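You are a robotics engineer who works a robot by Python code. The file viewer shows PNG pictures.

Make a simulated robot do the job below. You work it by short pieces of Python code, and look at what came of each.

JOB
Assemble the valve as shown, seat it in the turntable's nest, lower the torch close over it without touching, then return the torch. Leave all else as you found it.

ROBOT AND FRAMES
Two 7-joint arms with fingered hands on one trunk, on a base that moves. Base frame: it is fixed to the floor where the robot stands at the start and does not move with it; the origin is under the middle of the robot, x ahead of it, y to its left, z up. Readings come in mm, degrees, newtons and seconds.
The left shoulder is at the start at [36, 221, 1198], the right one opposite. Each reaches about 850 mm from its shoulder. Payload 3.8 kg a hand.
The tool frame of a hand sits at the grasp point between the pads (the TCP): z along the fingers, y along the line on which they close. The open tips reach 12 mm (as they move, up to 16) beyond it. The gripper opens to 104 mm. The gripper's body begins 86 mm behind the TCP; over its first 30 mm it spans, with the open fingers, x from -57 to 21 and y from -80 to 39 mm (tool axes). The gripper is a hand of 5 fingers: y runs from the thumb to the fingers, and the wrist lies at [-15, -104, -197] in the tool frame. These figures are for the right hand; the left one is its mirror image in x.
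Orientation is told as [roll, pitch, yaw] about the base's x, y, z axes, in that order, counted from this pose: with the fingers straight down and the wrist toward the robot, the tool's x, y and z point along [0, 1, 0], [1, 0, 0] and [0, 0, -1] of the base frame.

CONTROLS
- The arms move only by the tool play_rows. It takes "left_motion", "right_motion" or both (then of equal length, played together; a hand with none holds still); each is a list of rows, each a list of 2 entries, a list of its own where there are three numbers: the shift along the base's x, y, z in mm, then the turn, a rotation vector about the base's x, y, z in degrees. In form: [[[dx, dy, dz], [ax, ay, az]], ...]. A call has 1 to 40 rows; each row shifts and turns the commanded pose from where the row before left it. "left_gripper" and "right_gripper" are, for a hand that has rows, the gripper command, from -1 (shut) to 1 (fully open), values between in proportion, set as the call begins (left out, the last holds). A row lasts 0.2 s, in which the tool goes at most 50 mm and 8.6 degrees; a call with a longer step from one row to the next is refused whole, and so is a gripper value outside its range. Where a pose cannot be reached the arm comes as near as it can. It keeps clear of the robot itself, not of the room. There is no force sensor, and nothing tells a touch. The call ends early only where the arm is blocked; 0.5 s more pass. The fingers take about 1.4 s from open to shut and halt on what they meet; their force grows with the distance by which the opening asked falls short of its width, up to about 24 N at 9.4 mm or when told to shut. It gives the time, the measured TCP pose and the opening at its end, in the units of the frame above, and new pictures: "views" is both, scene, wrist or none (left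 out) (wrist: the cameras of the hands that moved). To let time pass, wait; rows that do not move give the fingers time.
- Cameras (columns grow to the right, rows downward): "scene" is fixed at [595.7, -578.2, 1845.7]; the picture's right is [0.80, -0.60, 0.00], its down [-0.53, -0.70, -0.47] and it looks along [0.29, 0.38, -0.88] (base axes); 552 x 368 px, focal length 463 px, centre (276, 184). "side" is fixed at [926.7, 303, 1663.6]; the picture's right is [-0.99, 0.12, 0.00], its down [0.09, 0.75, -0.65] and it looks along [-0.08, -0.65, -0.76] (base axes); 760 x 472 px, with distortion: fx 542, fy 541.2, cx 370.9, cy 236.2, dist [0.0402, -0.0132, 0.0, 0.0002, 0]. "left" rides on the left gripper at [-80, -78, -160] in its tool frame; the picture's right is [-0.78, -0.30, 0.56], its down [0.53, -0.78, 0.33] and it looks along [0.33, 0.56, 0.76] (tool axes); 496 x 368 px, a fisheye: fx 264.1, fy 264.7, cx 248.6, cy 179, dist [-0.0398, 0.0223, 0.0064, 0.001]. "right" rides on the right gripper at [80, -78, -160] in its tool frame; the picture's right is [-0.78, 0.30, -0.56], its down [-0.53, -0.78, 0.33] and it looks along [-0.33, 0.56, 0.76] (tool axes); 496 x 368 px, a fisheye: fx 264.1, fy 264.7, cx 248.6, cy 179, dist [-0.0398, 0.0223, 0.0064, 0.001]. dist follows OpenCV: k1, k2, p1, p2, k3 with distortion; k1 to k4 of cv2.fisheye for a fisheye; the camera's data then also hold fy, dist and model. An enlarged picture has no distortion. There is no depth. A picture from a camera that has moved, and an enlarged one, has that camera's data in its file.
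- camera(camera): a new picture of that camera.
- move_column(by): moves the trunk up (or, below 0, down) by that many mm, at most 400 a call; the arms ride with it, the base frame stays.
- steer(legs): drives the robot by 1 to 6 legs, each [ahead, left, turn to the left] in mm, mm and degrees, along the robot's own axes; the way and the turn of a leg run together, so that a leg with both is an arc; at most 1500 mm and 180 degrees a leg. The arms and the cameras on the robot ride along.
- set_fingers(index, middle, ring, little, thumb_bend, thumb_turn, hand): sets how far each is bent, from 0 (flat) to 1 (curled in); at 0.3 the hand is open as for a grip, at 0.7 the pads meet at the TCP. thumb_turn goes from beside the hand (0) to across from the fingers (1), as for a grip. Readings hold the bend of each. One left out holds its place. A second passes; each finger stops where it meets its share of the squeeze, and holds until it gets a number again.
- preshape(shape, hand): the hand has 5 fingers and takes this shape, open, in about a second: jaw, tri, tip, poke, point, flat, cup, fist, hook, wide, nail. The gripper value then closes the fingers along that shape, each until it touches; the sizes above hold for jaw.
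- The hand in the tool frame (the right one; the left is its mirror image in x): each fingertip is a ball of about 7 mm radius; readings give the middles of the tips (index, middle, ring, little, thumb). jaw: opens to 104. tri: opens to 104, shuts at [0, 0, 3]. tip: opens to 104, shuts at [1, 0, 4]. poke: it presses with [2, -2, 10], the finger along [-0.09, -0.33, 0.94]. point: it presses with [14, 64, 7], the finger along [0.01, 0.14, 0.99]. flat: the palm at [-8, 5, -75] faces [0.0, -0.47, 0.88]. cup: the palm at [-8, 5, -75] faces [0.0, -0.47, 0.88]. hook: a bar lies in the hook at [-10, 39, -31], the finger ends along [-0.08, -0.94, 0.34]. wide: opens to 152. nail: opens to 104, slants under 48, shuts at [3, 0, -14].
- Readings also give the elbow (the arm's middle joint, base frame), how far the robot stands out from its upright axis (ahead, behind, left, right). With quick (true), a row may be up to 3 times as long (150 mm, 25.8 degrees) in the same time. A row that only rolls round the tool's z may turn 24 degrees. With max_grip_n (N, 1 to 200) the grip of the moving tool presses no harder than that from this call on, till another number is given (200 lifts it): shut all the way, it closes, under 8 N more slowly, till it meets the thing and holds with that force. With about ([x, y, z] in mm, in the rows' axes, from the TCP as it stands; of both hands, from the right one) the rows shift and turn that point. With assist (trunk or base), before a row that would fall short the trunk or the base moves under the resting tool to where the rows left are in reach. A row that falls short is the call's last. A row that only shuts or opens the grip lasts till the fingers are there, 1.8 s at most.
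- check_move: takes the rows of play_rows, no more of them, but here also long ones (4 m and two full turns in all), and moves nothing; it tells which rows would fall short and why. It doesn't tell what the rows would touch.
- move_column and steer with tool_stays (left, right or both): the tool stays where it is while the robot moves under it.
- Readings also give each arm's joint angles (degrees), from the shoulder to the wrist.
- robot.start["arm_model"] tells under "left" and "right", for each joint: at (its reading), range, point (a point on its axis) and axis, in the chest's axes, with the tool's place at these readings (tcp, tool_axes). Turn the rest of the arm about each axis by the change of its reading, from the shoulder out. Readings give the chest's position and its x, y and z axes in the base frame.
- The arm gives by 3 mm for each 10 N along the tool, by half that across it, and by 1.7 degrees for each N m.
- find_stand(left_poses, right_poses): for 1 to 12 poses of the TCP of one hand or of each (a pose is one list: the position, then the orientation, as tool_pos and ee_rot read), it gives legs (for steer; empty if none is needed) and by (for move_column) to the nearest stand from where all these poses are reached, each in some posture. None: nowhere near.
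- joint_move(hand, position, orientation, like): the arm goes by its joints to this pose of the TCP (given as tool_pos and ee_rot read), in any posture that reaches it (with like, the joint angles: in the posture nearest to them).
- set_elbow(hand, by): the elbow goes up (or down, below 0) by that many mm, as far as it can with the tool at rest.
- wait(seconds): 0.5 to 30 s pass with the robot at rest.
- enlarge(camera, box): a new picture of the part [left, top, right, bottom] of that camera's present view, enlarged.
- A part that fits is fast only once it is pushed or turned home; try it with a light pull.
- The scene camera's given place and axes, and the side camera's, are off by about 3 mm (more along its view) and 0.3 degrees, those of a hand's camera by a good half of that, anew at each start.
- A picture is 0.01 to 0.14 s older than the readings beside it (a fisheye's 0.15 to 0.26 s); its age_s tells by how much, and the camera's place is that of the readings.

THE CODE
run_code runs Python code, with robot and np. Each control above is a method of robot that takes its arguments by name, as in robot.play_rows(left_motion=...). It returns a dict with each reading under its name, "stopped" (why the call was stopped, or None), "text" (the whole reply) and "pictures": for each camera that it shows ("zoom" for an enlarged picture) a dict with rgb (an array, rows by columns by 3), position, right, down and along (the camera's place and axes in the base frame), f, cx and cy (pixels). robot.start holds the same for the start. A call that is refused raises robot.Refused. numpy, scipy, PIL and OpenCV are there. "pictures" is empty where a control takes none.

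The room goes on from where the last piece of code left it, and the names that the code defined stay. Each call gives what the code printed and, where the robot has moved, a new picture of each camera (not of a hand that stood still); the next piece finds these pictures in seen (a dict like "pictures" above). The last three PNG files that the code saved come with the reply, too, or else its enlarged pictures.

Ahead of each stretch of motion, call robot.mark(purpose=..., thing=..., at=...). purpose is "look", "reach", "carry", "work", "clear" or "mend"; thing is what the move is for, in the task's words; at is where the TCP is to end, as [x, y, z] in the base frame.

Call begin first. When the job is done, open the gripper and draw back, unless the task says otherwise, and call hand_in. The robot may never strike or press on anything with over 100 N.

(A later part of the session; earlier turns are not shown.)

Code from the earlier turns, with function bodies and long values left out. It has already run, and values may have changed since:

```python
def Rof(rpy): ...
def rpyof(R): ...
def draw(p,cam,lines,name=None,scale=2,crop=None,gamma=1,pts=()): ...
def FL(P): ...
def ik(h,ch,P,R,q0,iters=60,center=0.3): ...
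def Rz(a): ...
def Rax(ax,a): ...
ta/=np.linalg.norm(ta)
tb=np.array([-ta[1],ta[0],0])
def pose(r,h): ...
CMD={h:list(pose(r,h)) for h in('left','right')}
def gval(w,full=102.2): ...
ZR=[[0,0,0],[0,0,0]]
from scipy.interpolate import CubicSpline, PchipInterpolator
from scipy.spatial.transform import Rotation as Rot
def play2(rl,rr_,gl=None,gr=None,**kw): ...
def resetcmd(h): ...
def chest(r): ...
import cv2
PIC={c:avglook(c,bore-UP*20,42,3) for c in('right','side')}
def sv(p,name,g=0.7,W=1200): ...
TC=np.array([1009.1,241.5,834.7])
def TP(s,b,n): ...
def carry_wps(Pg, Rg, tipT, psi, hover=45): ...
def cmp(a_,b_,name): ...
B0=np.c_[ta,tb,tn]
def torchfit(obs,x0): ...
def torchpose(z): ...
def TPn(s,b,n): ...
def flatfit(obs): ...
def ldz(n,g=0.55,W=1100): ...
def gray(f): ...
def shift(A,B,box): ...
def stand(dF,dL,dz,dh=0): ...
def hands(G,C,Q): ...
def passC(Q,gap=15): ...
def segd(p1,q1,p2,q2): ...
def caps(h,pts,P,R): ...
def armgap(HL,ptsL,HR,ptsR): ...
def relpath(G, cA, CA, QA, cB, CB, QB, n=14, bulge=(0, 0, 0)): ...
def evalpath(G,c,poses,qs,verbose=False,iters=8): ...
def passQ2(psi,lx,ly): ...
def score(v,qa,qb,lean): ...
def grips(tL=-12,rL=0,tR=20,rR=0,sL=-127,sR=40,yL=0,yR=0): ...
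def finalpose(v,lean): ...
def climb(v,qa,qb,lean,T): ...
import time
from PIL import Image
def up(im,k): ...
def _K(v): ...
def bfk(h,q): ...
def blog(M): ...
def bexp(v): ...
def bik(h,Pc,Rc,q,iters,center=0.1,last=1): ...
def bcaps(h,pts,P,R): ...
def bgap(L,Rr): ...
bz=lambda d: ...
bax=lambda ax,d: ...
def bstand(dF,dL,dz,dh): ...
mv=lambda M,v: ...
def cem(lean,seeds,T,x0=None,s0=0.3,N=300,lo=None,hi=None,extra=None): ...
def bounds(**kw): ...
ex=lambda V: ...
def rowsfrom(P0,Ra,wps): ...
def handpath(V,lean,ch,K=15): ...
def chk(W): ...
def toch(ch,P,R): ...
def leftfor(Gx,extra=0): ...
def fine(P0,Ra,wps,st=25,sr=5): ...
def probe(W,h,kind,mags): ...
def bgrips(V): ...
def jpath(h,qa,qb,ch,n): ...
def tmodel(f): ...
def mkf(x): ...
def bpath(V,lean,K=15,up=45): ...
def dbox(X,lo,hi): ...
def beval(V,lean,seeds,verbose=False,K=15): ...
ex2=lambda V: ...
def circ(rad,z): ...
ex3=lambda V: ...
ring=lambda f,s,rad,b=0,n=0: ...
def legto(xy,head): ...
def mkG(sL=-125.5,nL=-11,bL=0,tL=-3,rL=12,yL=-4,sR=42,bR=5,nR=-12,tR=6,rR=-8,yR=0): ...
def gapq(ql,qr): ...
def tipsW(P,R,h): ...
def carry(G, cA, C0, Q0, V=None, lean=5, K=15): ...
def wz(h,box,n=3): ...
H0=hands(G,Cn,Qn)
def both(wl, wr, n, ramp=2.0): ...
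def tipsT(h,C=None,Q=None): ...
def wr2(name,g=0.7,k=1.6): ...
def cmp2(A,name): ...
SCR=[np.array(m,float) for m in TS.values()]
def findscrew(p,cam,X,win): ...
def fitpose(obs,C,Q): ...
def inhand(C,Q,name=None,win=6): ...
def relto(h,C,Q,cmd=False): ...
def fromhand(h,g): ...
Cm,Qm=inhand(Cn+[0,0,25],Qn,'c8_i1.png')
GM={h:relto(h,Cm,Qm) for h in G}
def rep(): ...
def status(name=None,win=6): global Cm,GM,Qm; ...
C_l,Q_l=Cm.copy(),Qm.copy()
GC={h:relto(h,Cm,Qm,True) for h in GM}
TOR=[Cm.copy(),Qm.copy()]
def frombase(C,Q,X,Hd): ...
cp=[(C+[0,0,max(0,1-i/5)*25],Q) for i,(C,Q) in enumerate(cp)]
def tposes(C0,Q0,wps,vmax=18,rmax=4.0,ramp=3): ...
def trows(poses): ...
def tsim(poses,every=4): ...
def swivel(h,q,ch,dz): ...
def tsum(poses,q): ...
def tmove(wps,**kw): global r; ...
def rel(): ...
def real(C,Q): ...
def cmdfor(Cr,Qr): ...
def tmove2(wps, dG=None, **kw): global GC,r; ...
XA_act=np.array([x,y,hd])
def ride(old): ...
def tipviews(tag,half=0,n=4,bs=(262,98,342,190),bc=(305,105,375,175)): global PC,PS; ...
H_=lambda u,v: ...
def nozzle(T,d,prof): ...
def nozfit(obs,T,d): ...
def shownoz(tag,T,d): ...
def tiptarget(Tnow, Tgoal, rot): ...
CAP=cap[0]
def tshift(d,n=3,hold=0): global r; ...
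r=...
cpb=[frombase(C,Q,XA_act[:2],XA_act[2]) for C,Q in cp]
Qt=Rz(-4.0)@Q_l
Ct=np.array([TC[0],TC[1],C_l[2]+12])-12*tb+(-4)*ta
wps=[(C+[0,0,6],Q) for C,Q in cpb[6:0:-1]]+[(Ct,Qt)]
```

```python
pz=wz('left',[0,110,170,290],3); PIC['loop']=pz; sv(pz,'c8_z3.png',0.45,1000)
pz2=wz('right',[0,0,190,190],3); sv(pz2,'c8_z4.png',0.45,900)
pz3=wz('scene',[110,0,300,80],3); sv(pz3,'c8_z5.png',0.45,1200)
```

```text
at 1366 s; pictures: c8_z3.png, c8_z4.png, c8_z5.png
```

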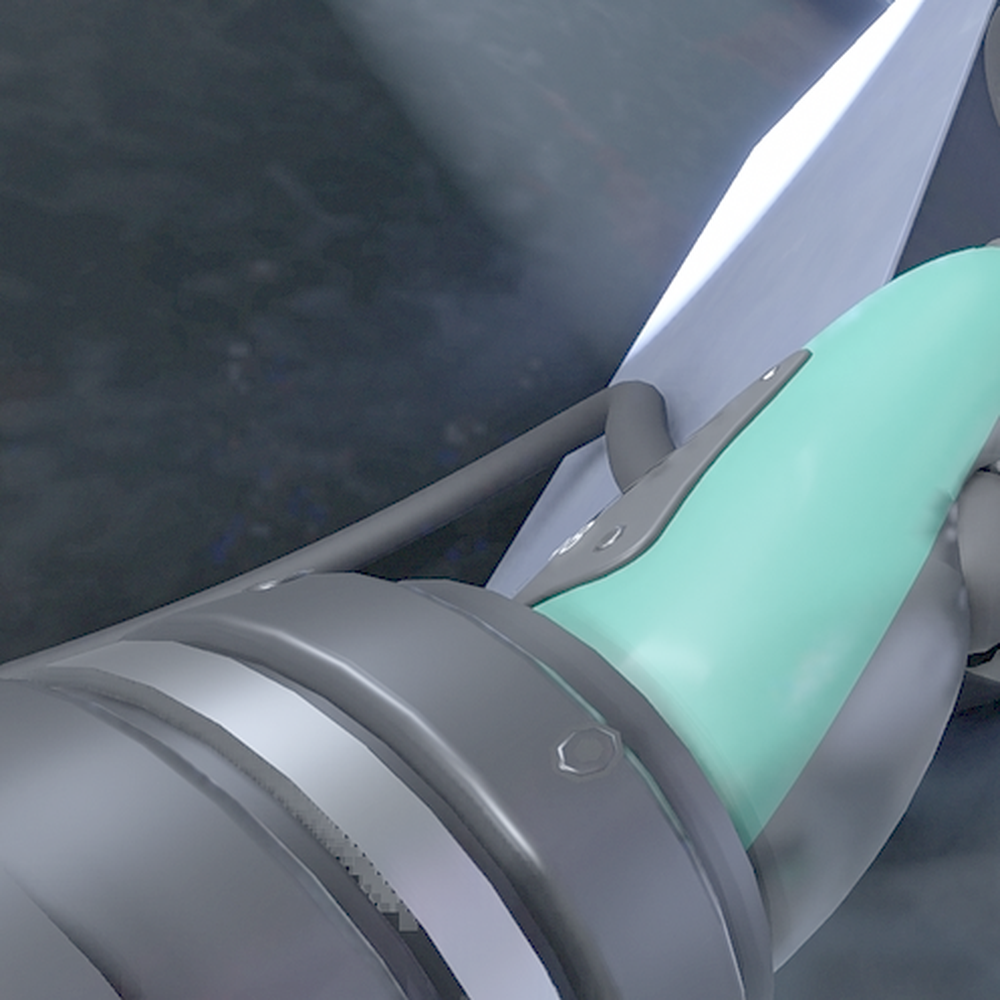

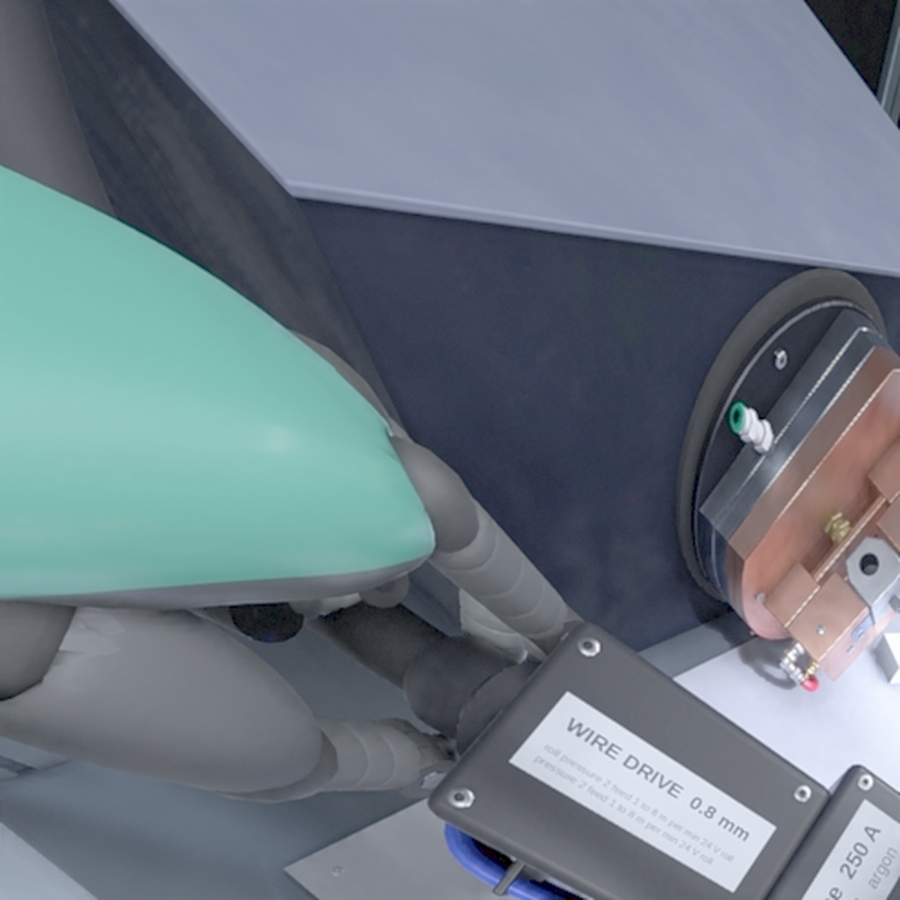

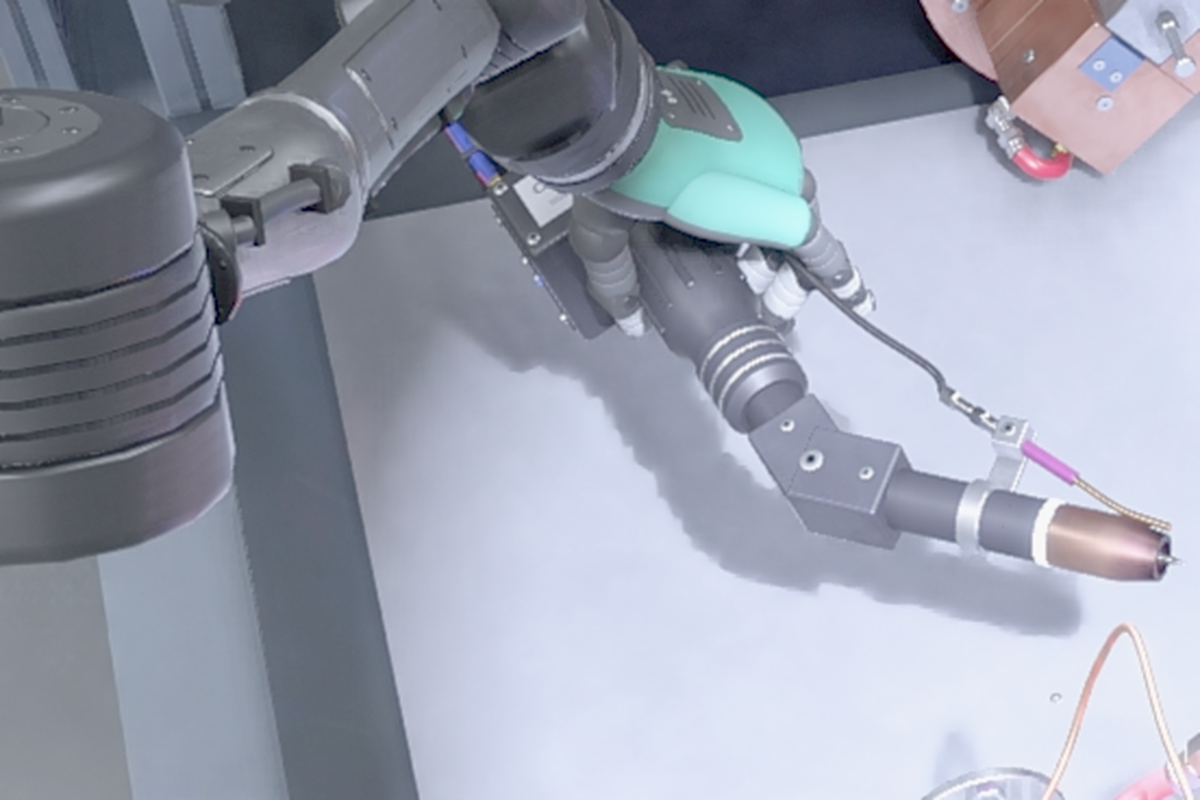

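```python
robot.mark(purpose='carry',thing='torch',at=(CMD['right'][0]-[0,0,135]).tolist())
r=robot.move_column(by=-112); rep(); status()
resetcmd('left'); resetcmd('right'); TOR=[Cm.copy(),Qm.copy()]; GC={h:relto(h,Cm,Qm,True) for h in GM}
print('offset from first place (s,b,n)',np.round(B0.T@(Cm-TC),1),'turn about s,b,n',np.round(B0.T@Rot.from_matrix(Qm).as_rotvec(degrees=True),1))
CORN=np.array([[s,b,-31] for s in(-19,19) for b in(-45,45)]+[[-103,b,-29] for b in(-30,30)]+[[-60,-45,-13],[160,0,-17],[280,93,0]])@B0.T
print('corners above plate',np.round((Cm+CORN@Qm.T)[:,2]-803.7,1))
for h in GM: P,R=pose(r,h); print(h,'tips above plate',np.round((np.array(r[h+'_fingertips'])@R.T+P)[:,2]-7-803.7,1))
wr2('c8_w12.png')
```

```text
stopped None; clock 1367.7; robot x, y, heading [410.0, 252.9, 0.5]; left_tool_pos [1017.1, 371.6, 859.5]; left_ee_rot [0.4, -12.5, -9.8]; left_joint angles [36.1, 25.2, -47.8, 80.0, 13.2, -45.9, 36.9]; left_finger_gap 16.1; right_tool_pos [1000.2, 202.8, 855.1]; right_ee_rot [6.0, 8.1, -4.9]; right_joint angles [79.3, 20.2, -107.7, 67.6, -121.7, 47.4, -105.8]; right_finger_gap 17.2; chest position [393.2, 254.1, 1274.6]; chest axes [[0.9993, 0.0111, -0.036], [-0.0111, 0.9999, 0.0005], [0.036, -0.0001, 0.9994]]; trunk travel left (down, up) [-345.0, 111.0]; 
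fit n 11 res [0.6 0.2 0.8 0.9 1.4 0.6 0.9 0.8 0.2 0.8 0.9]
left in torch [-133.4   -9.8  -21.9] moved [-7.4 -8.1 -8. ] turned [-16.9  -0.2  -0.4] tips [[-123.1, 11.4, -27.2], [-142.9, -3.5, -23.3], [-131.3, -19.1, -22.9]]
right in torch [ 36.2  -5.5 -18.9] moved [ -4.9 -12.   -5.4] turned [-16.9  -2.4  -0.3] tips [[29.8, 2.6, -24.2], [46.7, -2.3, -24.8], [36.2, -22.8, -12.3]]
C [842. 596. 877.] tip [1000.9  348.   890.4] nozzle [ 0.77 -0.62  0.15] g [ 0.05 -0.3  -0.95] armgap (30, (4, 4)) elbows [ 337.  763. 1060.] [ 669.  232. 1199.]
offset from first place (s,b,n) [ 4.4 -4.6 41.9] turn about s,b,n [17.6  3.1  1.2]
corners above plate [30.7 58.  28.8 56.1 41.3 59.5 49.9 48.7 87. ]
left tips above plate [ 49.6  49.8 113.  116.6  44.9]
right tips above plate [42.2 39.2 41.1 51.  45.5]
at 1368 s; pictures: scene, right, left, side, c8_w12.png
```

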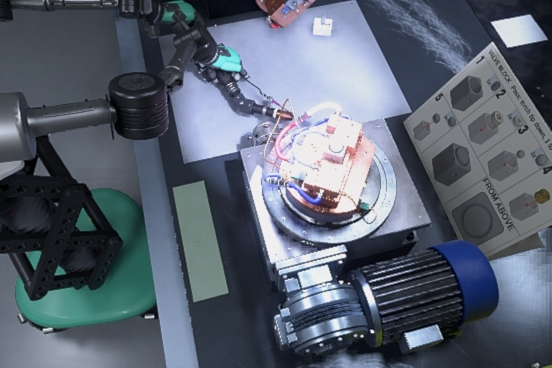

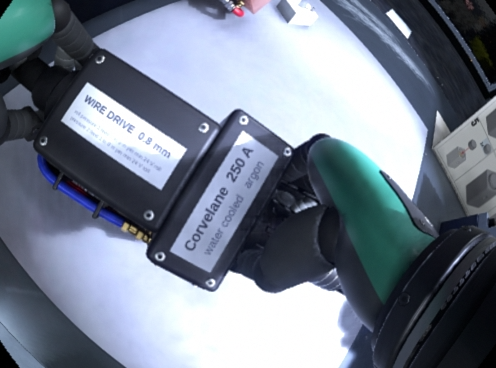

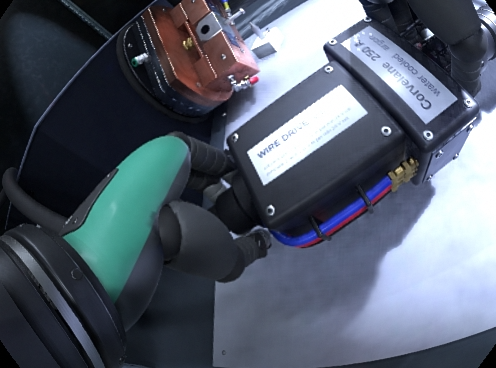

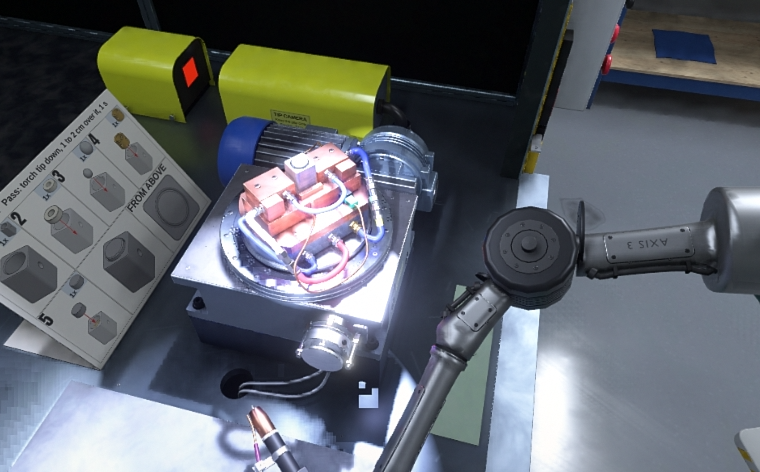

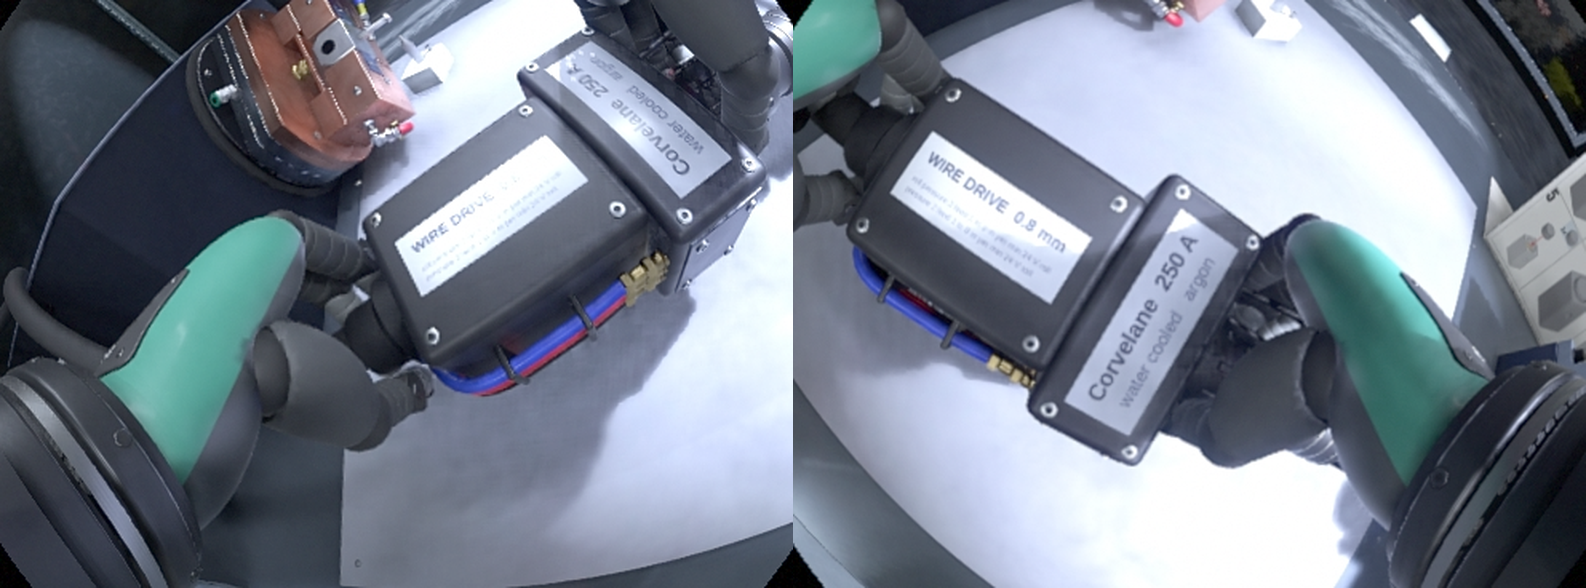

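```python
Qd=Rax(ta,13.5); Cd=TC-7.5*tb; Cd=Cd+[0,0,803.7-(Cd+CORN@Qd.T)[:,2].min()-1.0]; print(np.round(B0.T@(Cd-TC),1))
Hd=hands(GC,Cd,Qd); Gp=mkG(sL=-128); Hp=hands(Gp,TC,np.eye(3))
for h in Hd: print(h,'touch-down',np.round(B0.T@(Hd[h][0]-TC),1),np.round(rpyof(Hd[h][1]),1),'exit pose',np.round(B0.T@(Hp[h][0]-TC),1),np.round(rpyof(Hp[h][1]),1),'tips over plate',np.round((np.array(r[h+'_fingertips'])@Hd[h][1].T+Hd[h][0])[:,2]-810.7,1))
robot.mark(purpose='carry',thing='torch',at=Hd['right'][0].tolist())
tmove2([(Cd+[0,0,9],Qd),(Cd,Qd)],vmax=5,rmax=1.5,ramp=3); status()
print('offset from first place (s,b,n)',np.round(B0.T@(Cm-TC),1),'turn about s,b,n',np.round(B0.T@Rot.from_matrix(Qm).as_rotvec(degrees=True),1)); print('corners above plate',np.round((Cm+CORN@Qm.T)[:,2]-803.7,1)); wr2('c8_w13.png')
```

```text
[-0.  -7.5  8.6]
left touch-down [-133.4  -11.9  -14.9] [ -2.7  -8.5 -10.7] exit pose [-128.    0.  -11.] [ -2.2 -12.  -12.5] tips over plate [ 8.8  9.1 73.  76.2  5.9]
right touch-down [ 36.2  -8.5 -11. ] [ 3.2 12.3 -6.9] exit pose [ 42.   5. -12.] [ 6.   8.  -8.4] tips over plate [ 9.8  8.  10.1 17.5 15.4]
rows 10
left cmd [1016.8  375.2  819.8] [ -2.7  -8.5 -10.7] read [1016.7, 375.1, 818.3] [-2.8, -8.4, -10.4] gap 16.1
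right cmd [995.4 206.9 823.7] [ 3.2 12.3 -6.9] read [994.9, 207.9, 821.8] [3.0, 12.7, -6.8] gap 17.1
t 1370.1 stopped None
[37.4, 23.5, -48.9, 70.9, 21.7, -40.8, 31.1] [75.9, 13.7, -107.5, 57.1, -116.3, 49.2, -111.3]
fit n 11 res [0.8 0.2 0.5 0.9 1.1 0.4 0.6 0.6 0.2 0.7 0.8]
left in torch [-132.5   -8.9  -22.2] moved [-6.5 -7.2 -8.4] turned [-16.8   0.5  -0.5] tips [[-122.2, 12.3, -27.7], [-142.0, -2.6, -23.6], [-130.5, -18.2, -23.3]]
right in torch [ 36.1  -6.9 -21.6] moved [ -5.  -13.4  -8.2] turned [-17.1  -1.8  -0.5] tips [[29.7, 1.3, -26.9], [46.6, -3.7, -27.7], [36.1, -24.1, -14.9]]
C [838. 601. 844.] tip [992.5 350.9 869.1] nozzle [ 0.77 -0.62  0.15] g [-0.01 -0.23 -0.97] armgap (30, (4, 4)) elbows [ 344.  756. 1057.] [ 662.  259. 1184.]
offset from first place (s,b,n) [-1.1 -7.7  9.2] turn about s,b,n [13.4 -0.8  0.4]
corners above plate [-0.6 20.2 -0.1 20.7  3.6 17.4 16.3 26.  65.7]
at 1370 s; pictures: scene, right, left, side, c8_w13.png
```

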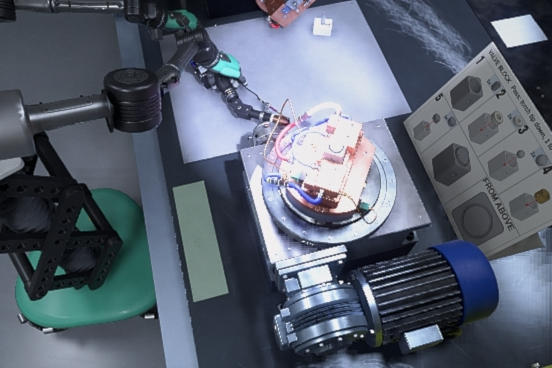

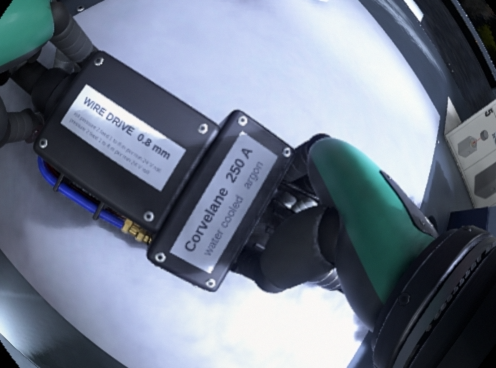

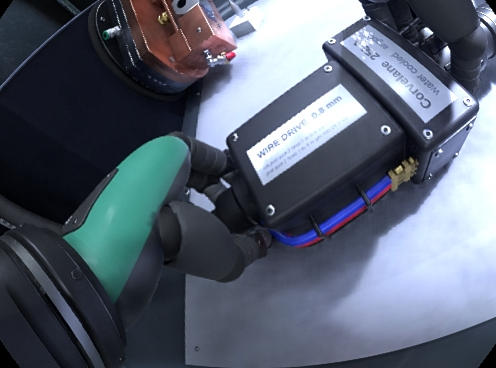

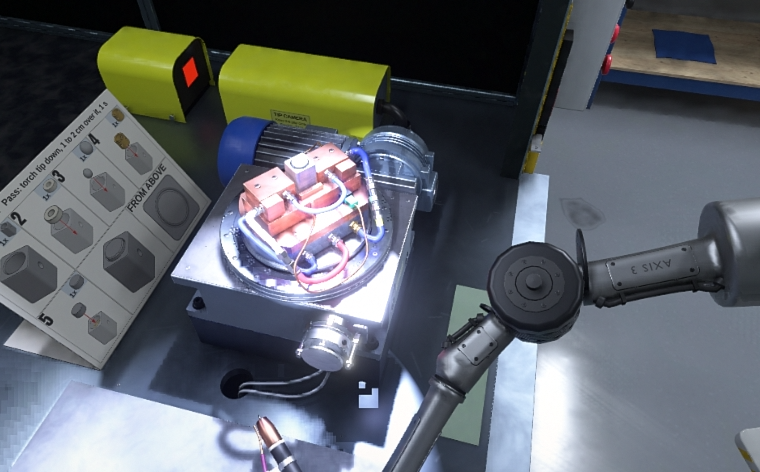

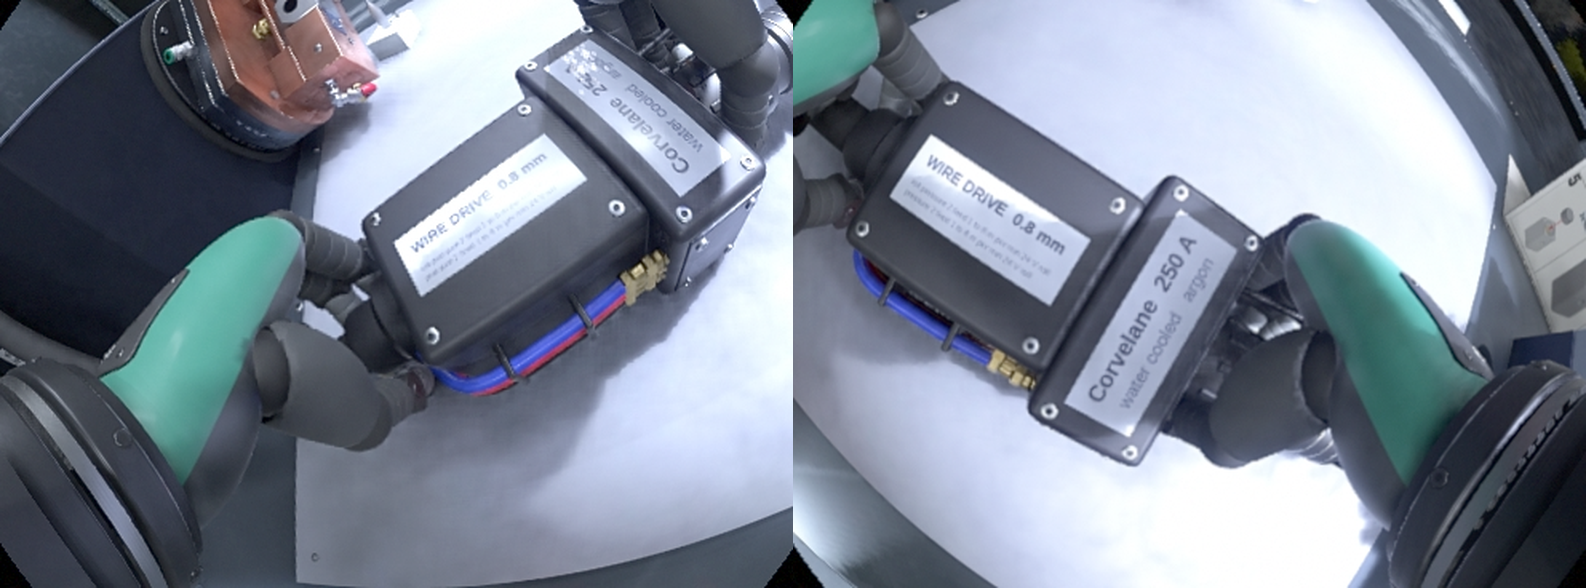

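```python
tshift(np.array([0,1.0,-2.0])[[1,0,2]],2,0)
Gp=mkG(sL=-130,bL=-1,nL=-10,sR=40,bR=5,nR=-11); Hp=hands(Gp,TC,np.eye(3))
robot.mark(purpose='clear',thing='torch',at=(Hp['right'][0]+[0,0,120]).tolist())
rl,rr=both(Hp['left'],Hp['right'],6,ramp=2.5)
r=play2(rl+[ZR]*2,rr+[ZR]*2,gval(66,104),gval(84,104))
Cm,Qm=inhand(TC,np.eye(3),'c8_i3.png',win=8)
print('offset from first place (s,b,n)',np.round(B0.T@(Cm-TC),1),'turn about s,b,n',np.round(B0.T@Rot.from_matrix(Qm).as_rotvec(degrees=True),1))
print('L',tipsT('left',Cm,Qm)); print('R',tipsT('right',Cm,Qm)); wr2('c8_w14.png')
```

```text
left cmd [1017.8  375.2  817.8] [ -2.7  -8.5 -10.7] read [1017.2, 375.0, 817.8] [-2.8, -8.3, -10.4] gap 15.8
right cmd [996.4 206.9 821.7] [ 3.2 12.3 -6.9] read [994.9, 207.4, 822.9] [3.0, 12.8, -6.8] gap 17.2
t 1370.6 stopped None
left cmd [1027.1  370.3  824.7] [ -2.2 -12.  -12.5] read [1025.2, 365.5, 823.2] [-3.3, -12.0, -12.7] gap 65.9
right cmd [1008.2  201.2  823.7] [ 6.   8.  -8.4] read [1005.7, 206.7, 822.8] [6.0, 8.6, -8.1] gap 81.2
t 1373.3 stopped None
fit n 11 res [0.3 0.8 1.  0.6 2.4 1.3 0.8 0.5 1.1 0.4 0.2]
offset from first place (s,b,n) [ 2.9 -0.4 -0.6] turn about s,b,n [0.8 2.7 0.8]
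L [[-114.3, 38.9, -12.2], [-132.2, 40.5, -13.7], [-158.6, -14.6, 33.2], [-170.3, -16.0, 38.9], [-130.7, -38.4, -27.9]]
R [[26.7, 49.3, -21.3], [43.4, 49.6, -21.0], [59.8, 50.6, -19.8], [77.5, 58.3, -2.4], [31.2, -48.3, -4.5]]
at 1373 s; pictures: scene, right, left, side, c8_i3.png, c8_w14.png
```

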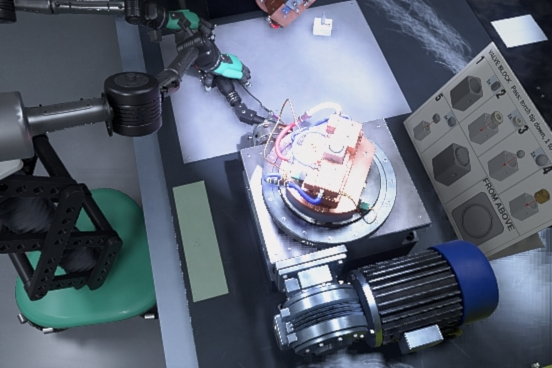

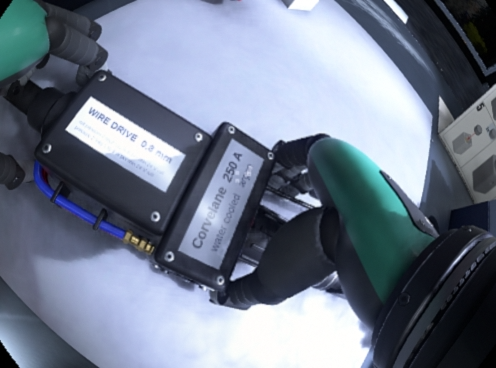

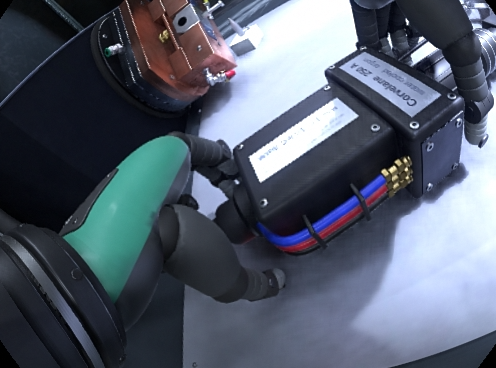

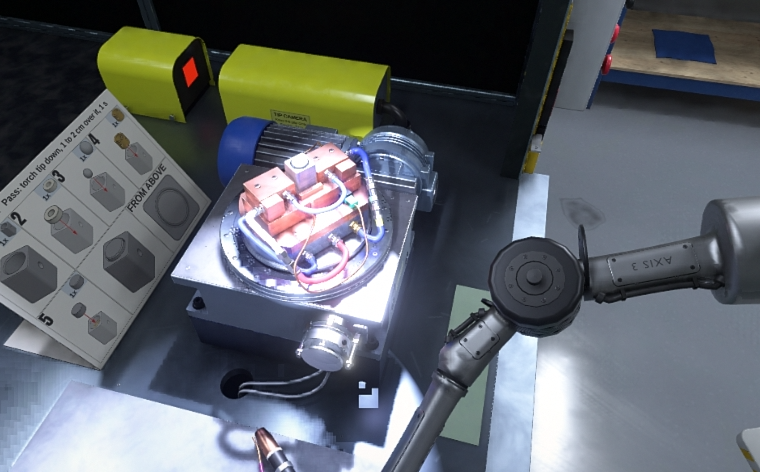

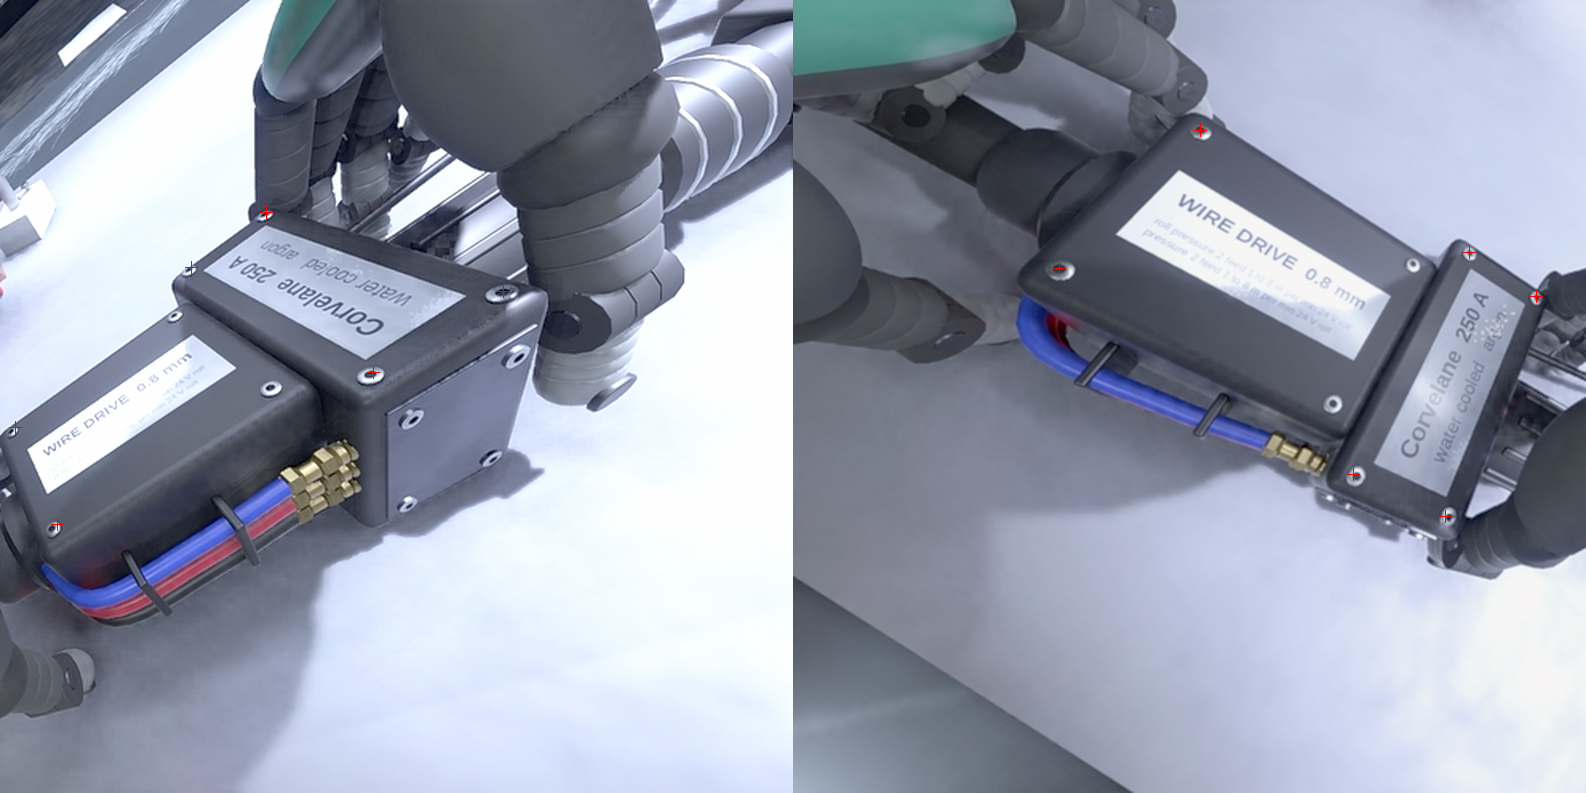

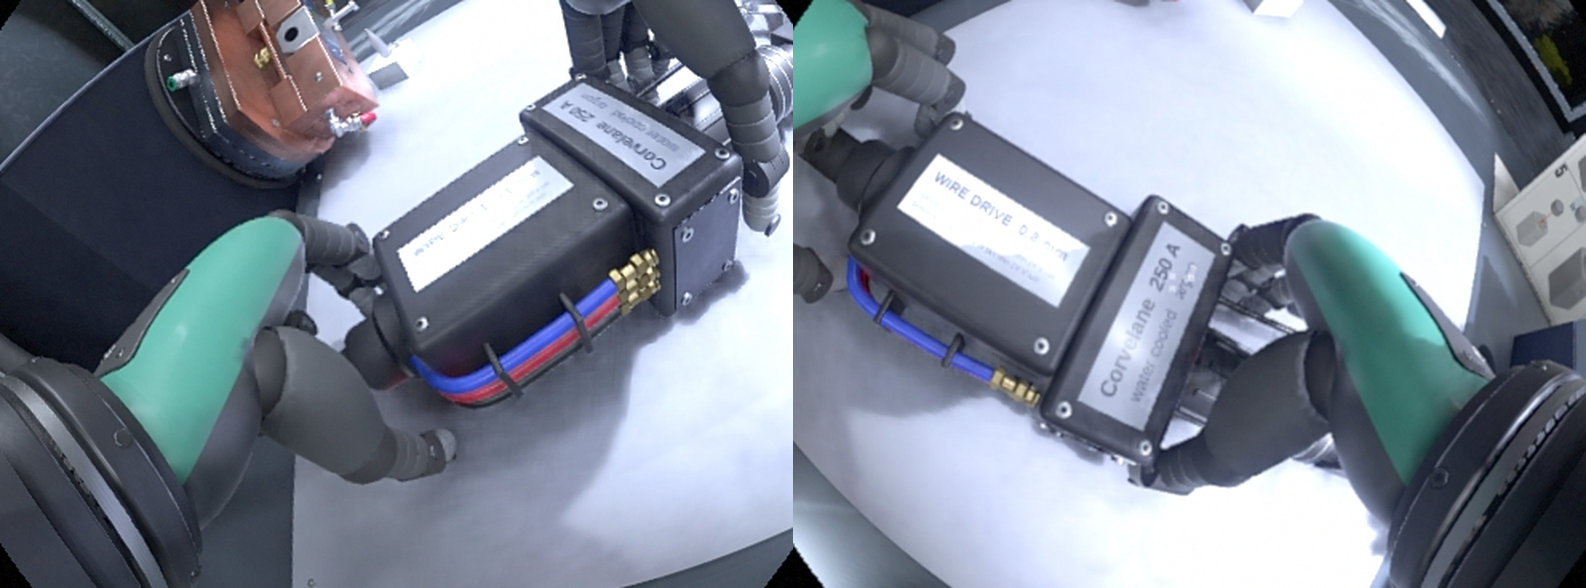

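```python
PLc,RLc=CMD['left']; PRc,RRc=CMD['right']; back=-Rz(0.6)@np.array([1.,0,0])
wl=[(PLc-9*ta+[0,0,5],RLc),(PLc-14*ta-RLc[:,2]*75,RLc),(PLc-14*ta+back*150+[0,0,200],Rof([-3,-25,-8]))]
wr_=[(PRc+10*ta+[0,0,5],RRc),(PRc+22*ta-RRc[:,2]*75,RRc),(PRc+90*ta+back*150+[0,0,210],Rof([8,-8,-5]))]
def timed(h,wps,knots,n):
    P0,Ra=CMD[h]; from scipy.spatial.transform import Slerp
    fp=PchipInterpolator(knots,np.array([P0]+[w[0] for w in wps])); fr=Slerp(knots,Rot.from_matrix(np.array([Ra]+[w[1] for w in wps])))
    t=np.linspace(0,1,n+1)[1:]; t=np.minimum(1,t+0.10*np.sin(np.pi*t)*t); return [(fp(u),fr(u).as_matrix()) for u in t]
W={'left':timed('left',wl,[0,0.2,0.55,1],15),'right':timed('right',wr_,[0,0.2,0.55,1],15)}; rows={h:rowsfrom(*CMD[h],W[h]) for h in W}
print(max(np.linalg.norm(x[0]) for h in rows for x in rows[h]),chk(W))
q={h:np.array(r[h+'_joint angles']) for h in W}; gs=[]
for i in range(15):
    for h in W: q[h],err,mg,pts=ik(h,chest(r),*W[h][i],q[h],iters=5)
    gs.append(gapq(q['left'],q['right'])[0])
print(gs,np.round(q['left']),np.round(q['right']),np.round(FL(W['left'][-1][0])),np.round(FL(W['right'][-1][0])))
robot.mark(purpose='clear',thing='torch',at=W['right'][-1][0].tolist())
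if min(gs)>10: r=play2(rows['left'],rows['right'],1,1); wr2('c8_w15.png')
```

```text
35.01593394026335 ['every row is in reach']
[40, 44, 49, 55, 63, 72, 81, 88, 92, 95, 99, 102, 107, 111, 116] [ 18.  48. -36. 133.   6. -62.  52.] [  98.   65. -109.  136. -145.   66.  -86.] [ 672.  684. 1025.] [ 742.  419. 1034.]
left cmd [ 879.1  382.5 1024.7] [ -3. -25.  -8.] read [874.4, 380.8, 1022.0] [-4.1, -24.7, -8.4] gap 101.2
right cmd [ 845.1  110.6 1033.7] [ 8. -8. -5.] read [840.9, 113.1, 1030.0] [8.2, -7.3, -4.8] gap 96.3
t 1377.4 stopped None
at 1378 s; pictures: scene, right, left, side, c8_w15.png
```

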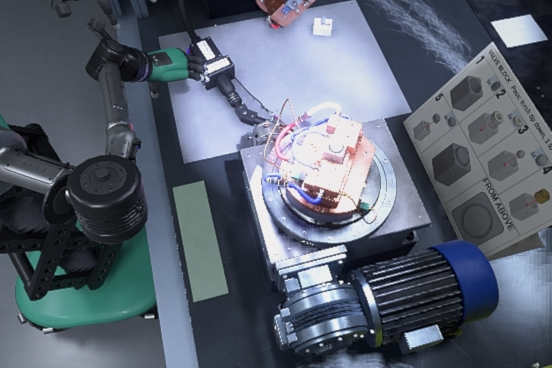

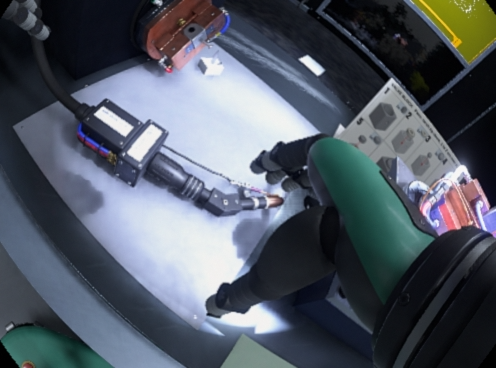

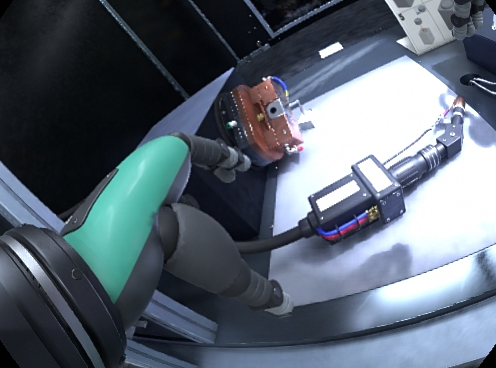

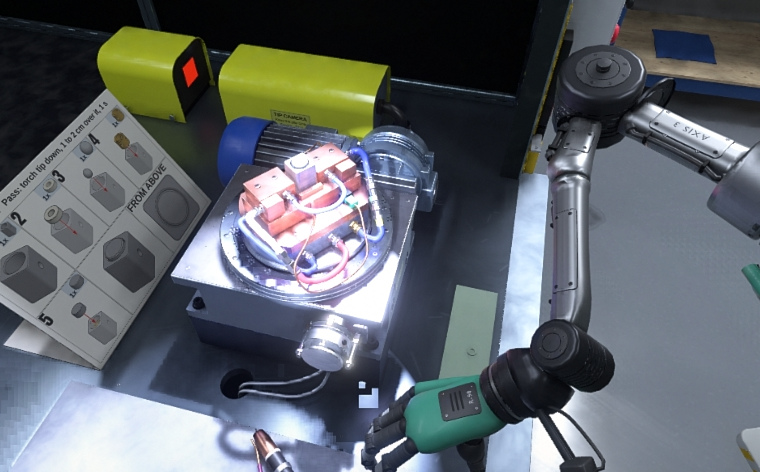

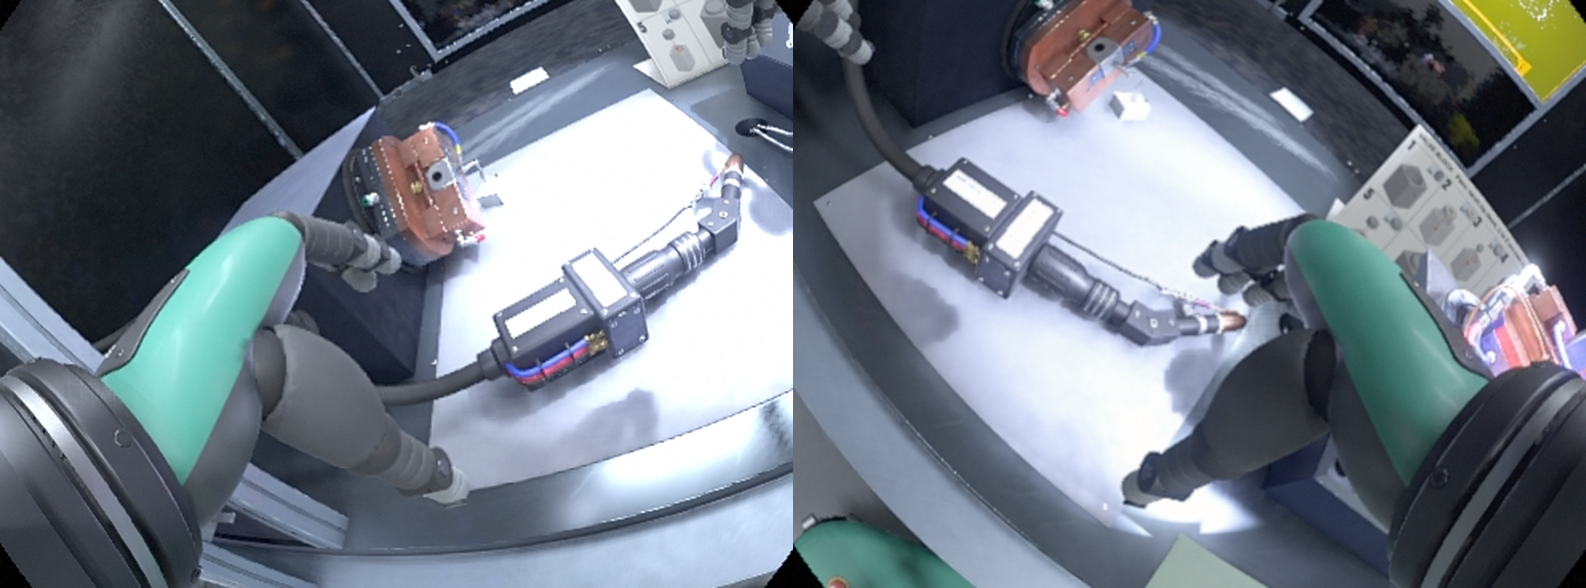

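```python
now={c:robot.camera(camera=c)['pictures'][c]['rgb'] for c in('scene','side')}; st={c:robot.start['pictures'][c]['rgb'] for c in now}
A=np.vstack([np.hstack([cv2.resize(x['scene'],(780,520),interpolation=cv2.INTER_CUBIC),cv2.resize(x['side'],(837,520),interpolation=cv2.INTER_CUBIC)]) for x in(st,now)])
Image.fromarray(A).save('c8_fin.png')
pf=wz('scene',[172,26,292,126],4); kf=1100/pf['rgb'].shape[1]
obs=[(pf,'scene',f[0],m) for m in SCR for f in [findscrew(pf,'scene',TC+B0@m,7)] if f and f[1]>0.02]
pt2=wz('side',[225,405,305,471],3); print(len(obs),flatfit([(p,c,uv,tuple(m)) for p,c,uv,m in obs]))
draw(pf,'scene',tmodel(TP),'c8_fin_t.png',scale=kf,gamma=0.7)
pv=wz('side',[262,128,342,200],4); draw(pv,'side',[],'c8_fin_v.png',scale=1100/pv['rgb'].shape[1],pts=[CAP])
print(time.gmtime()[3:5])
```

```text
6 (array([ 1.68, -0.01, -0.09]), np.float64(8.154953634915492))
(15, 45)
at 1385 s; pictures: c8_fin.png, c8_fin_t.png, c8_fin_v.png
```

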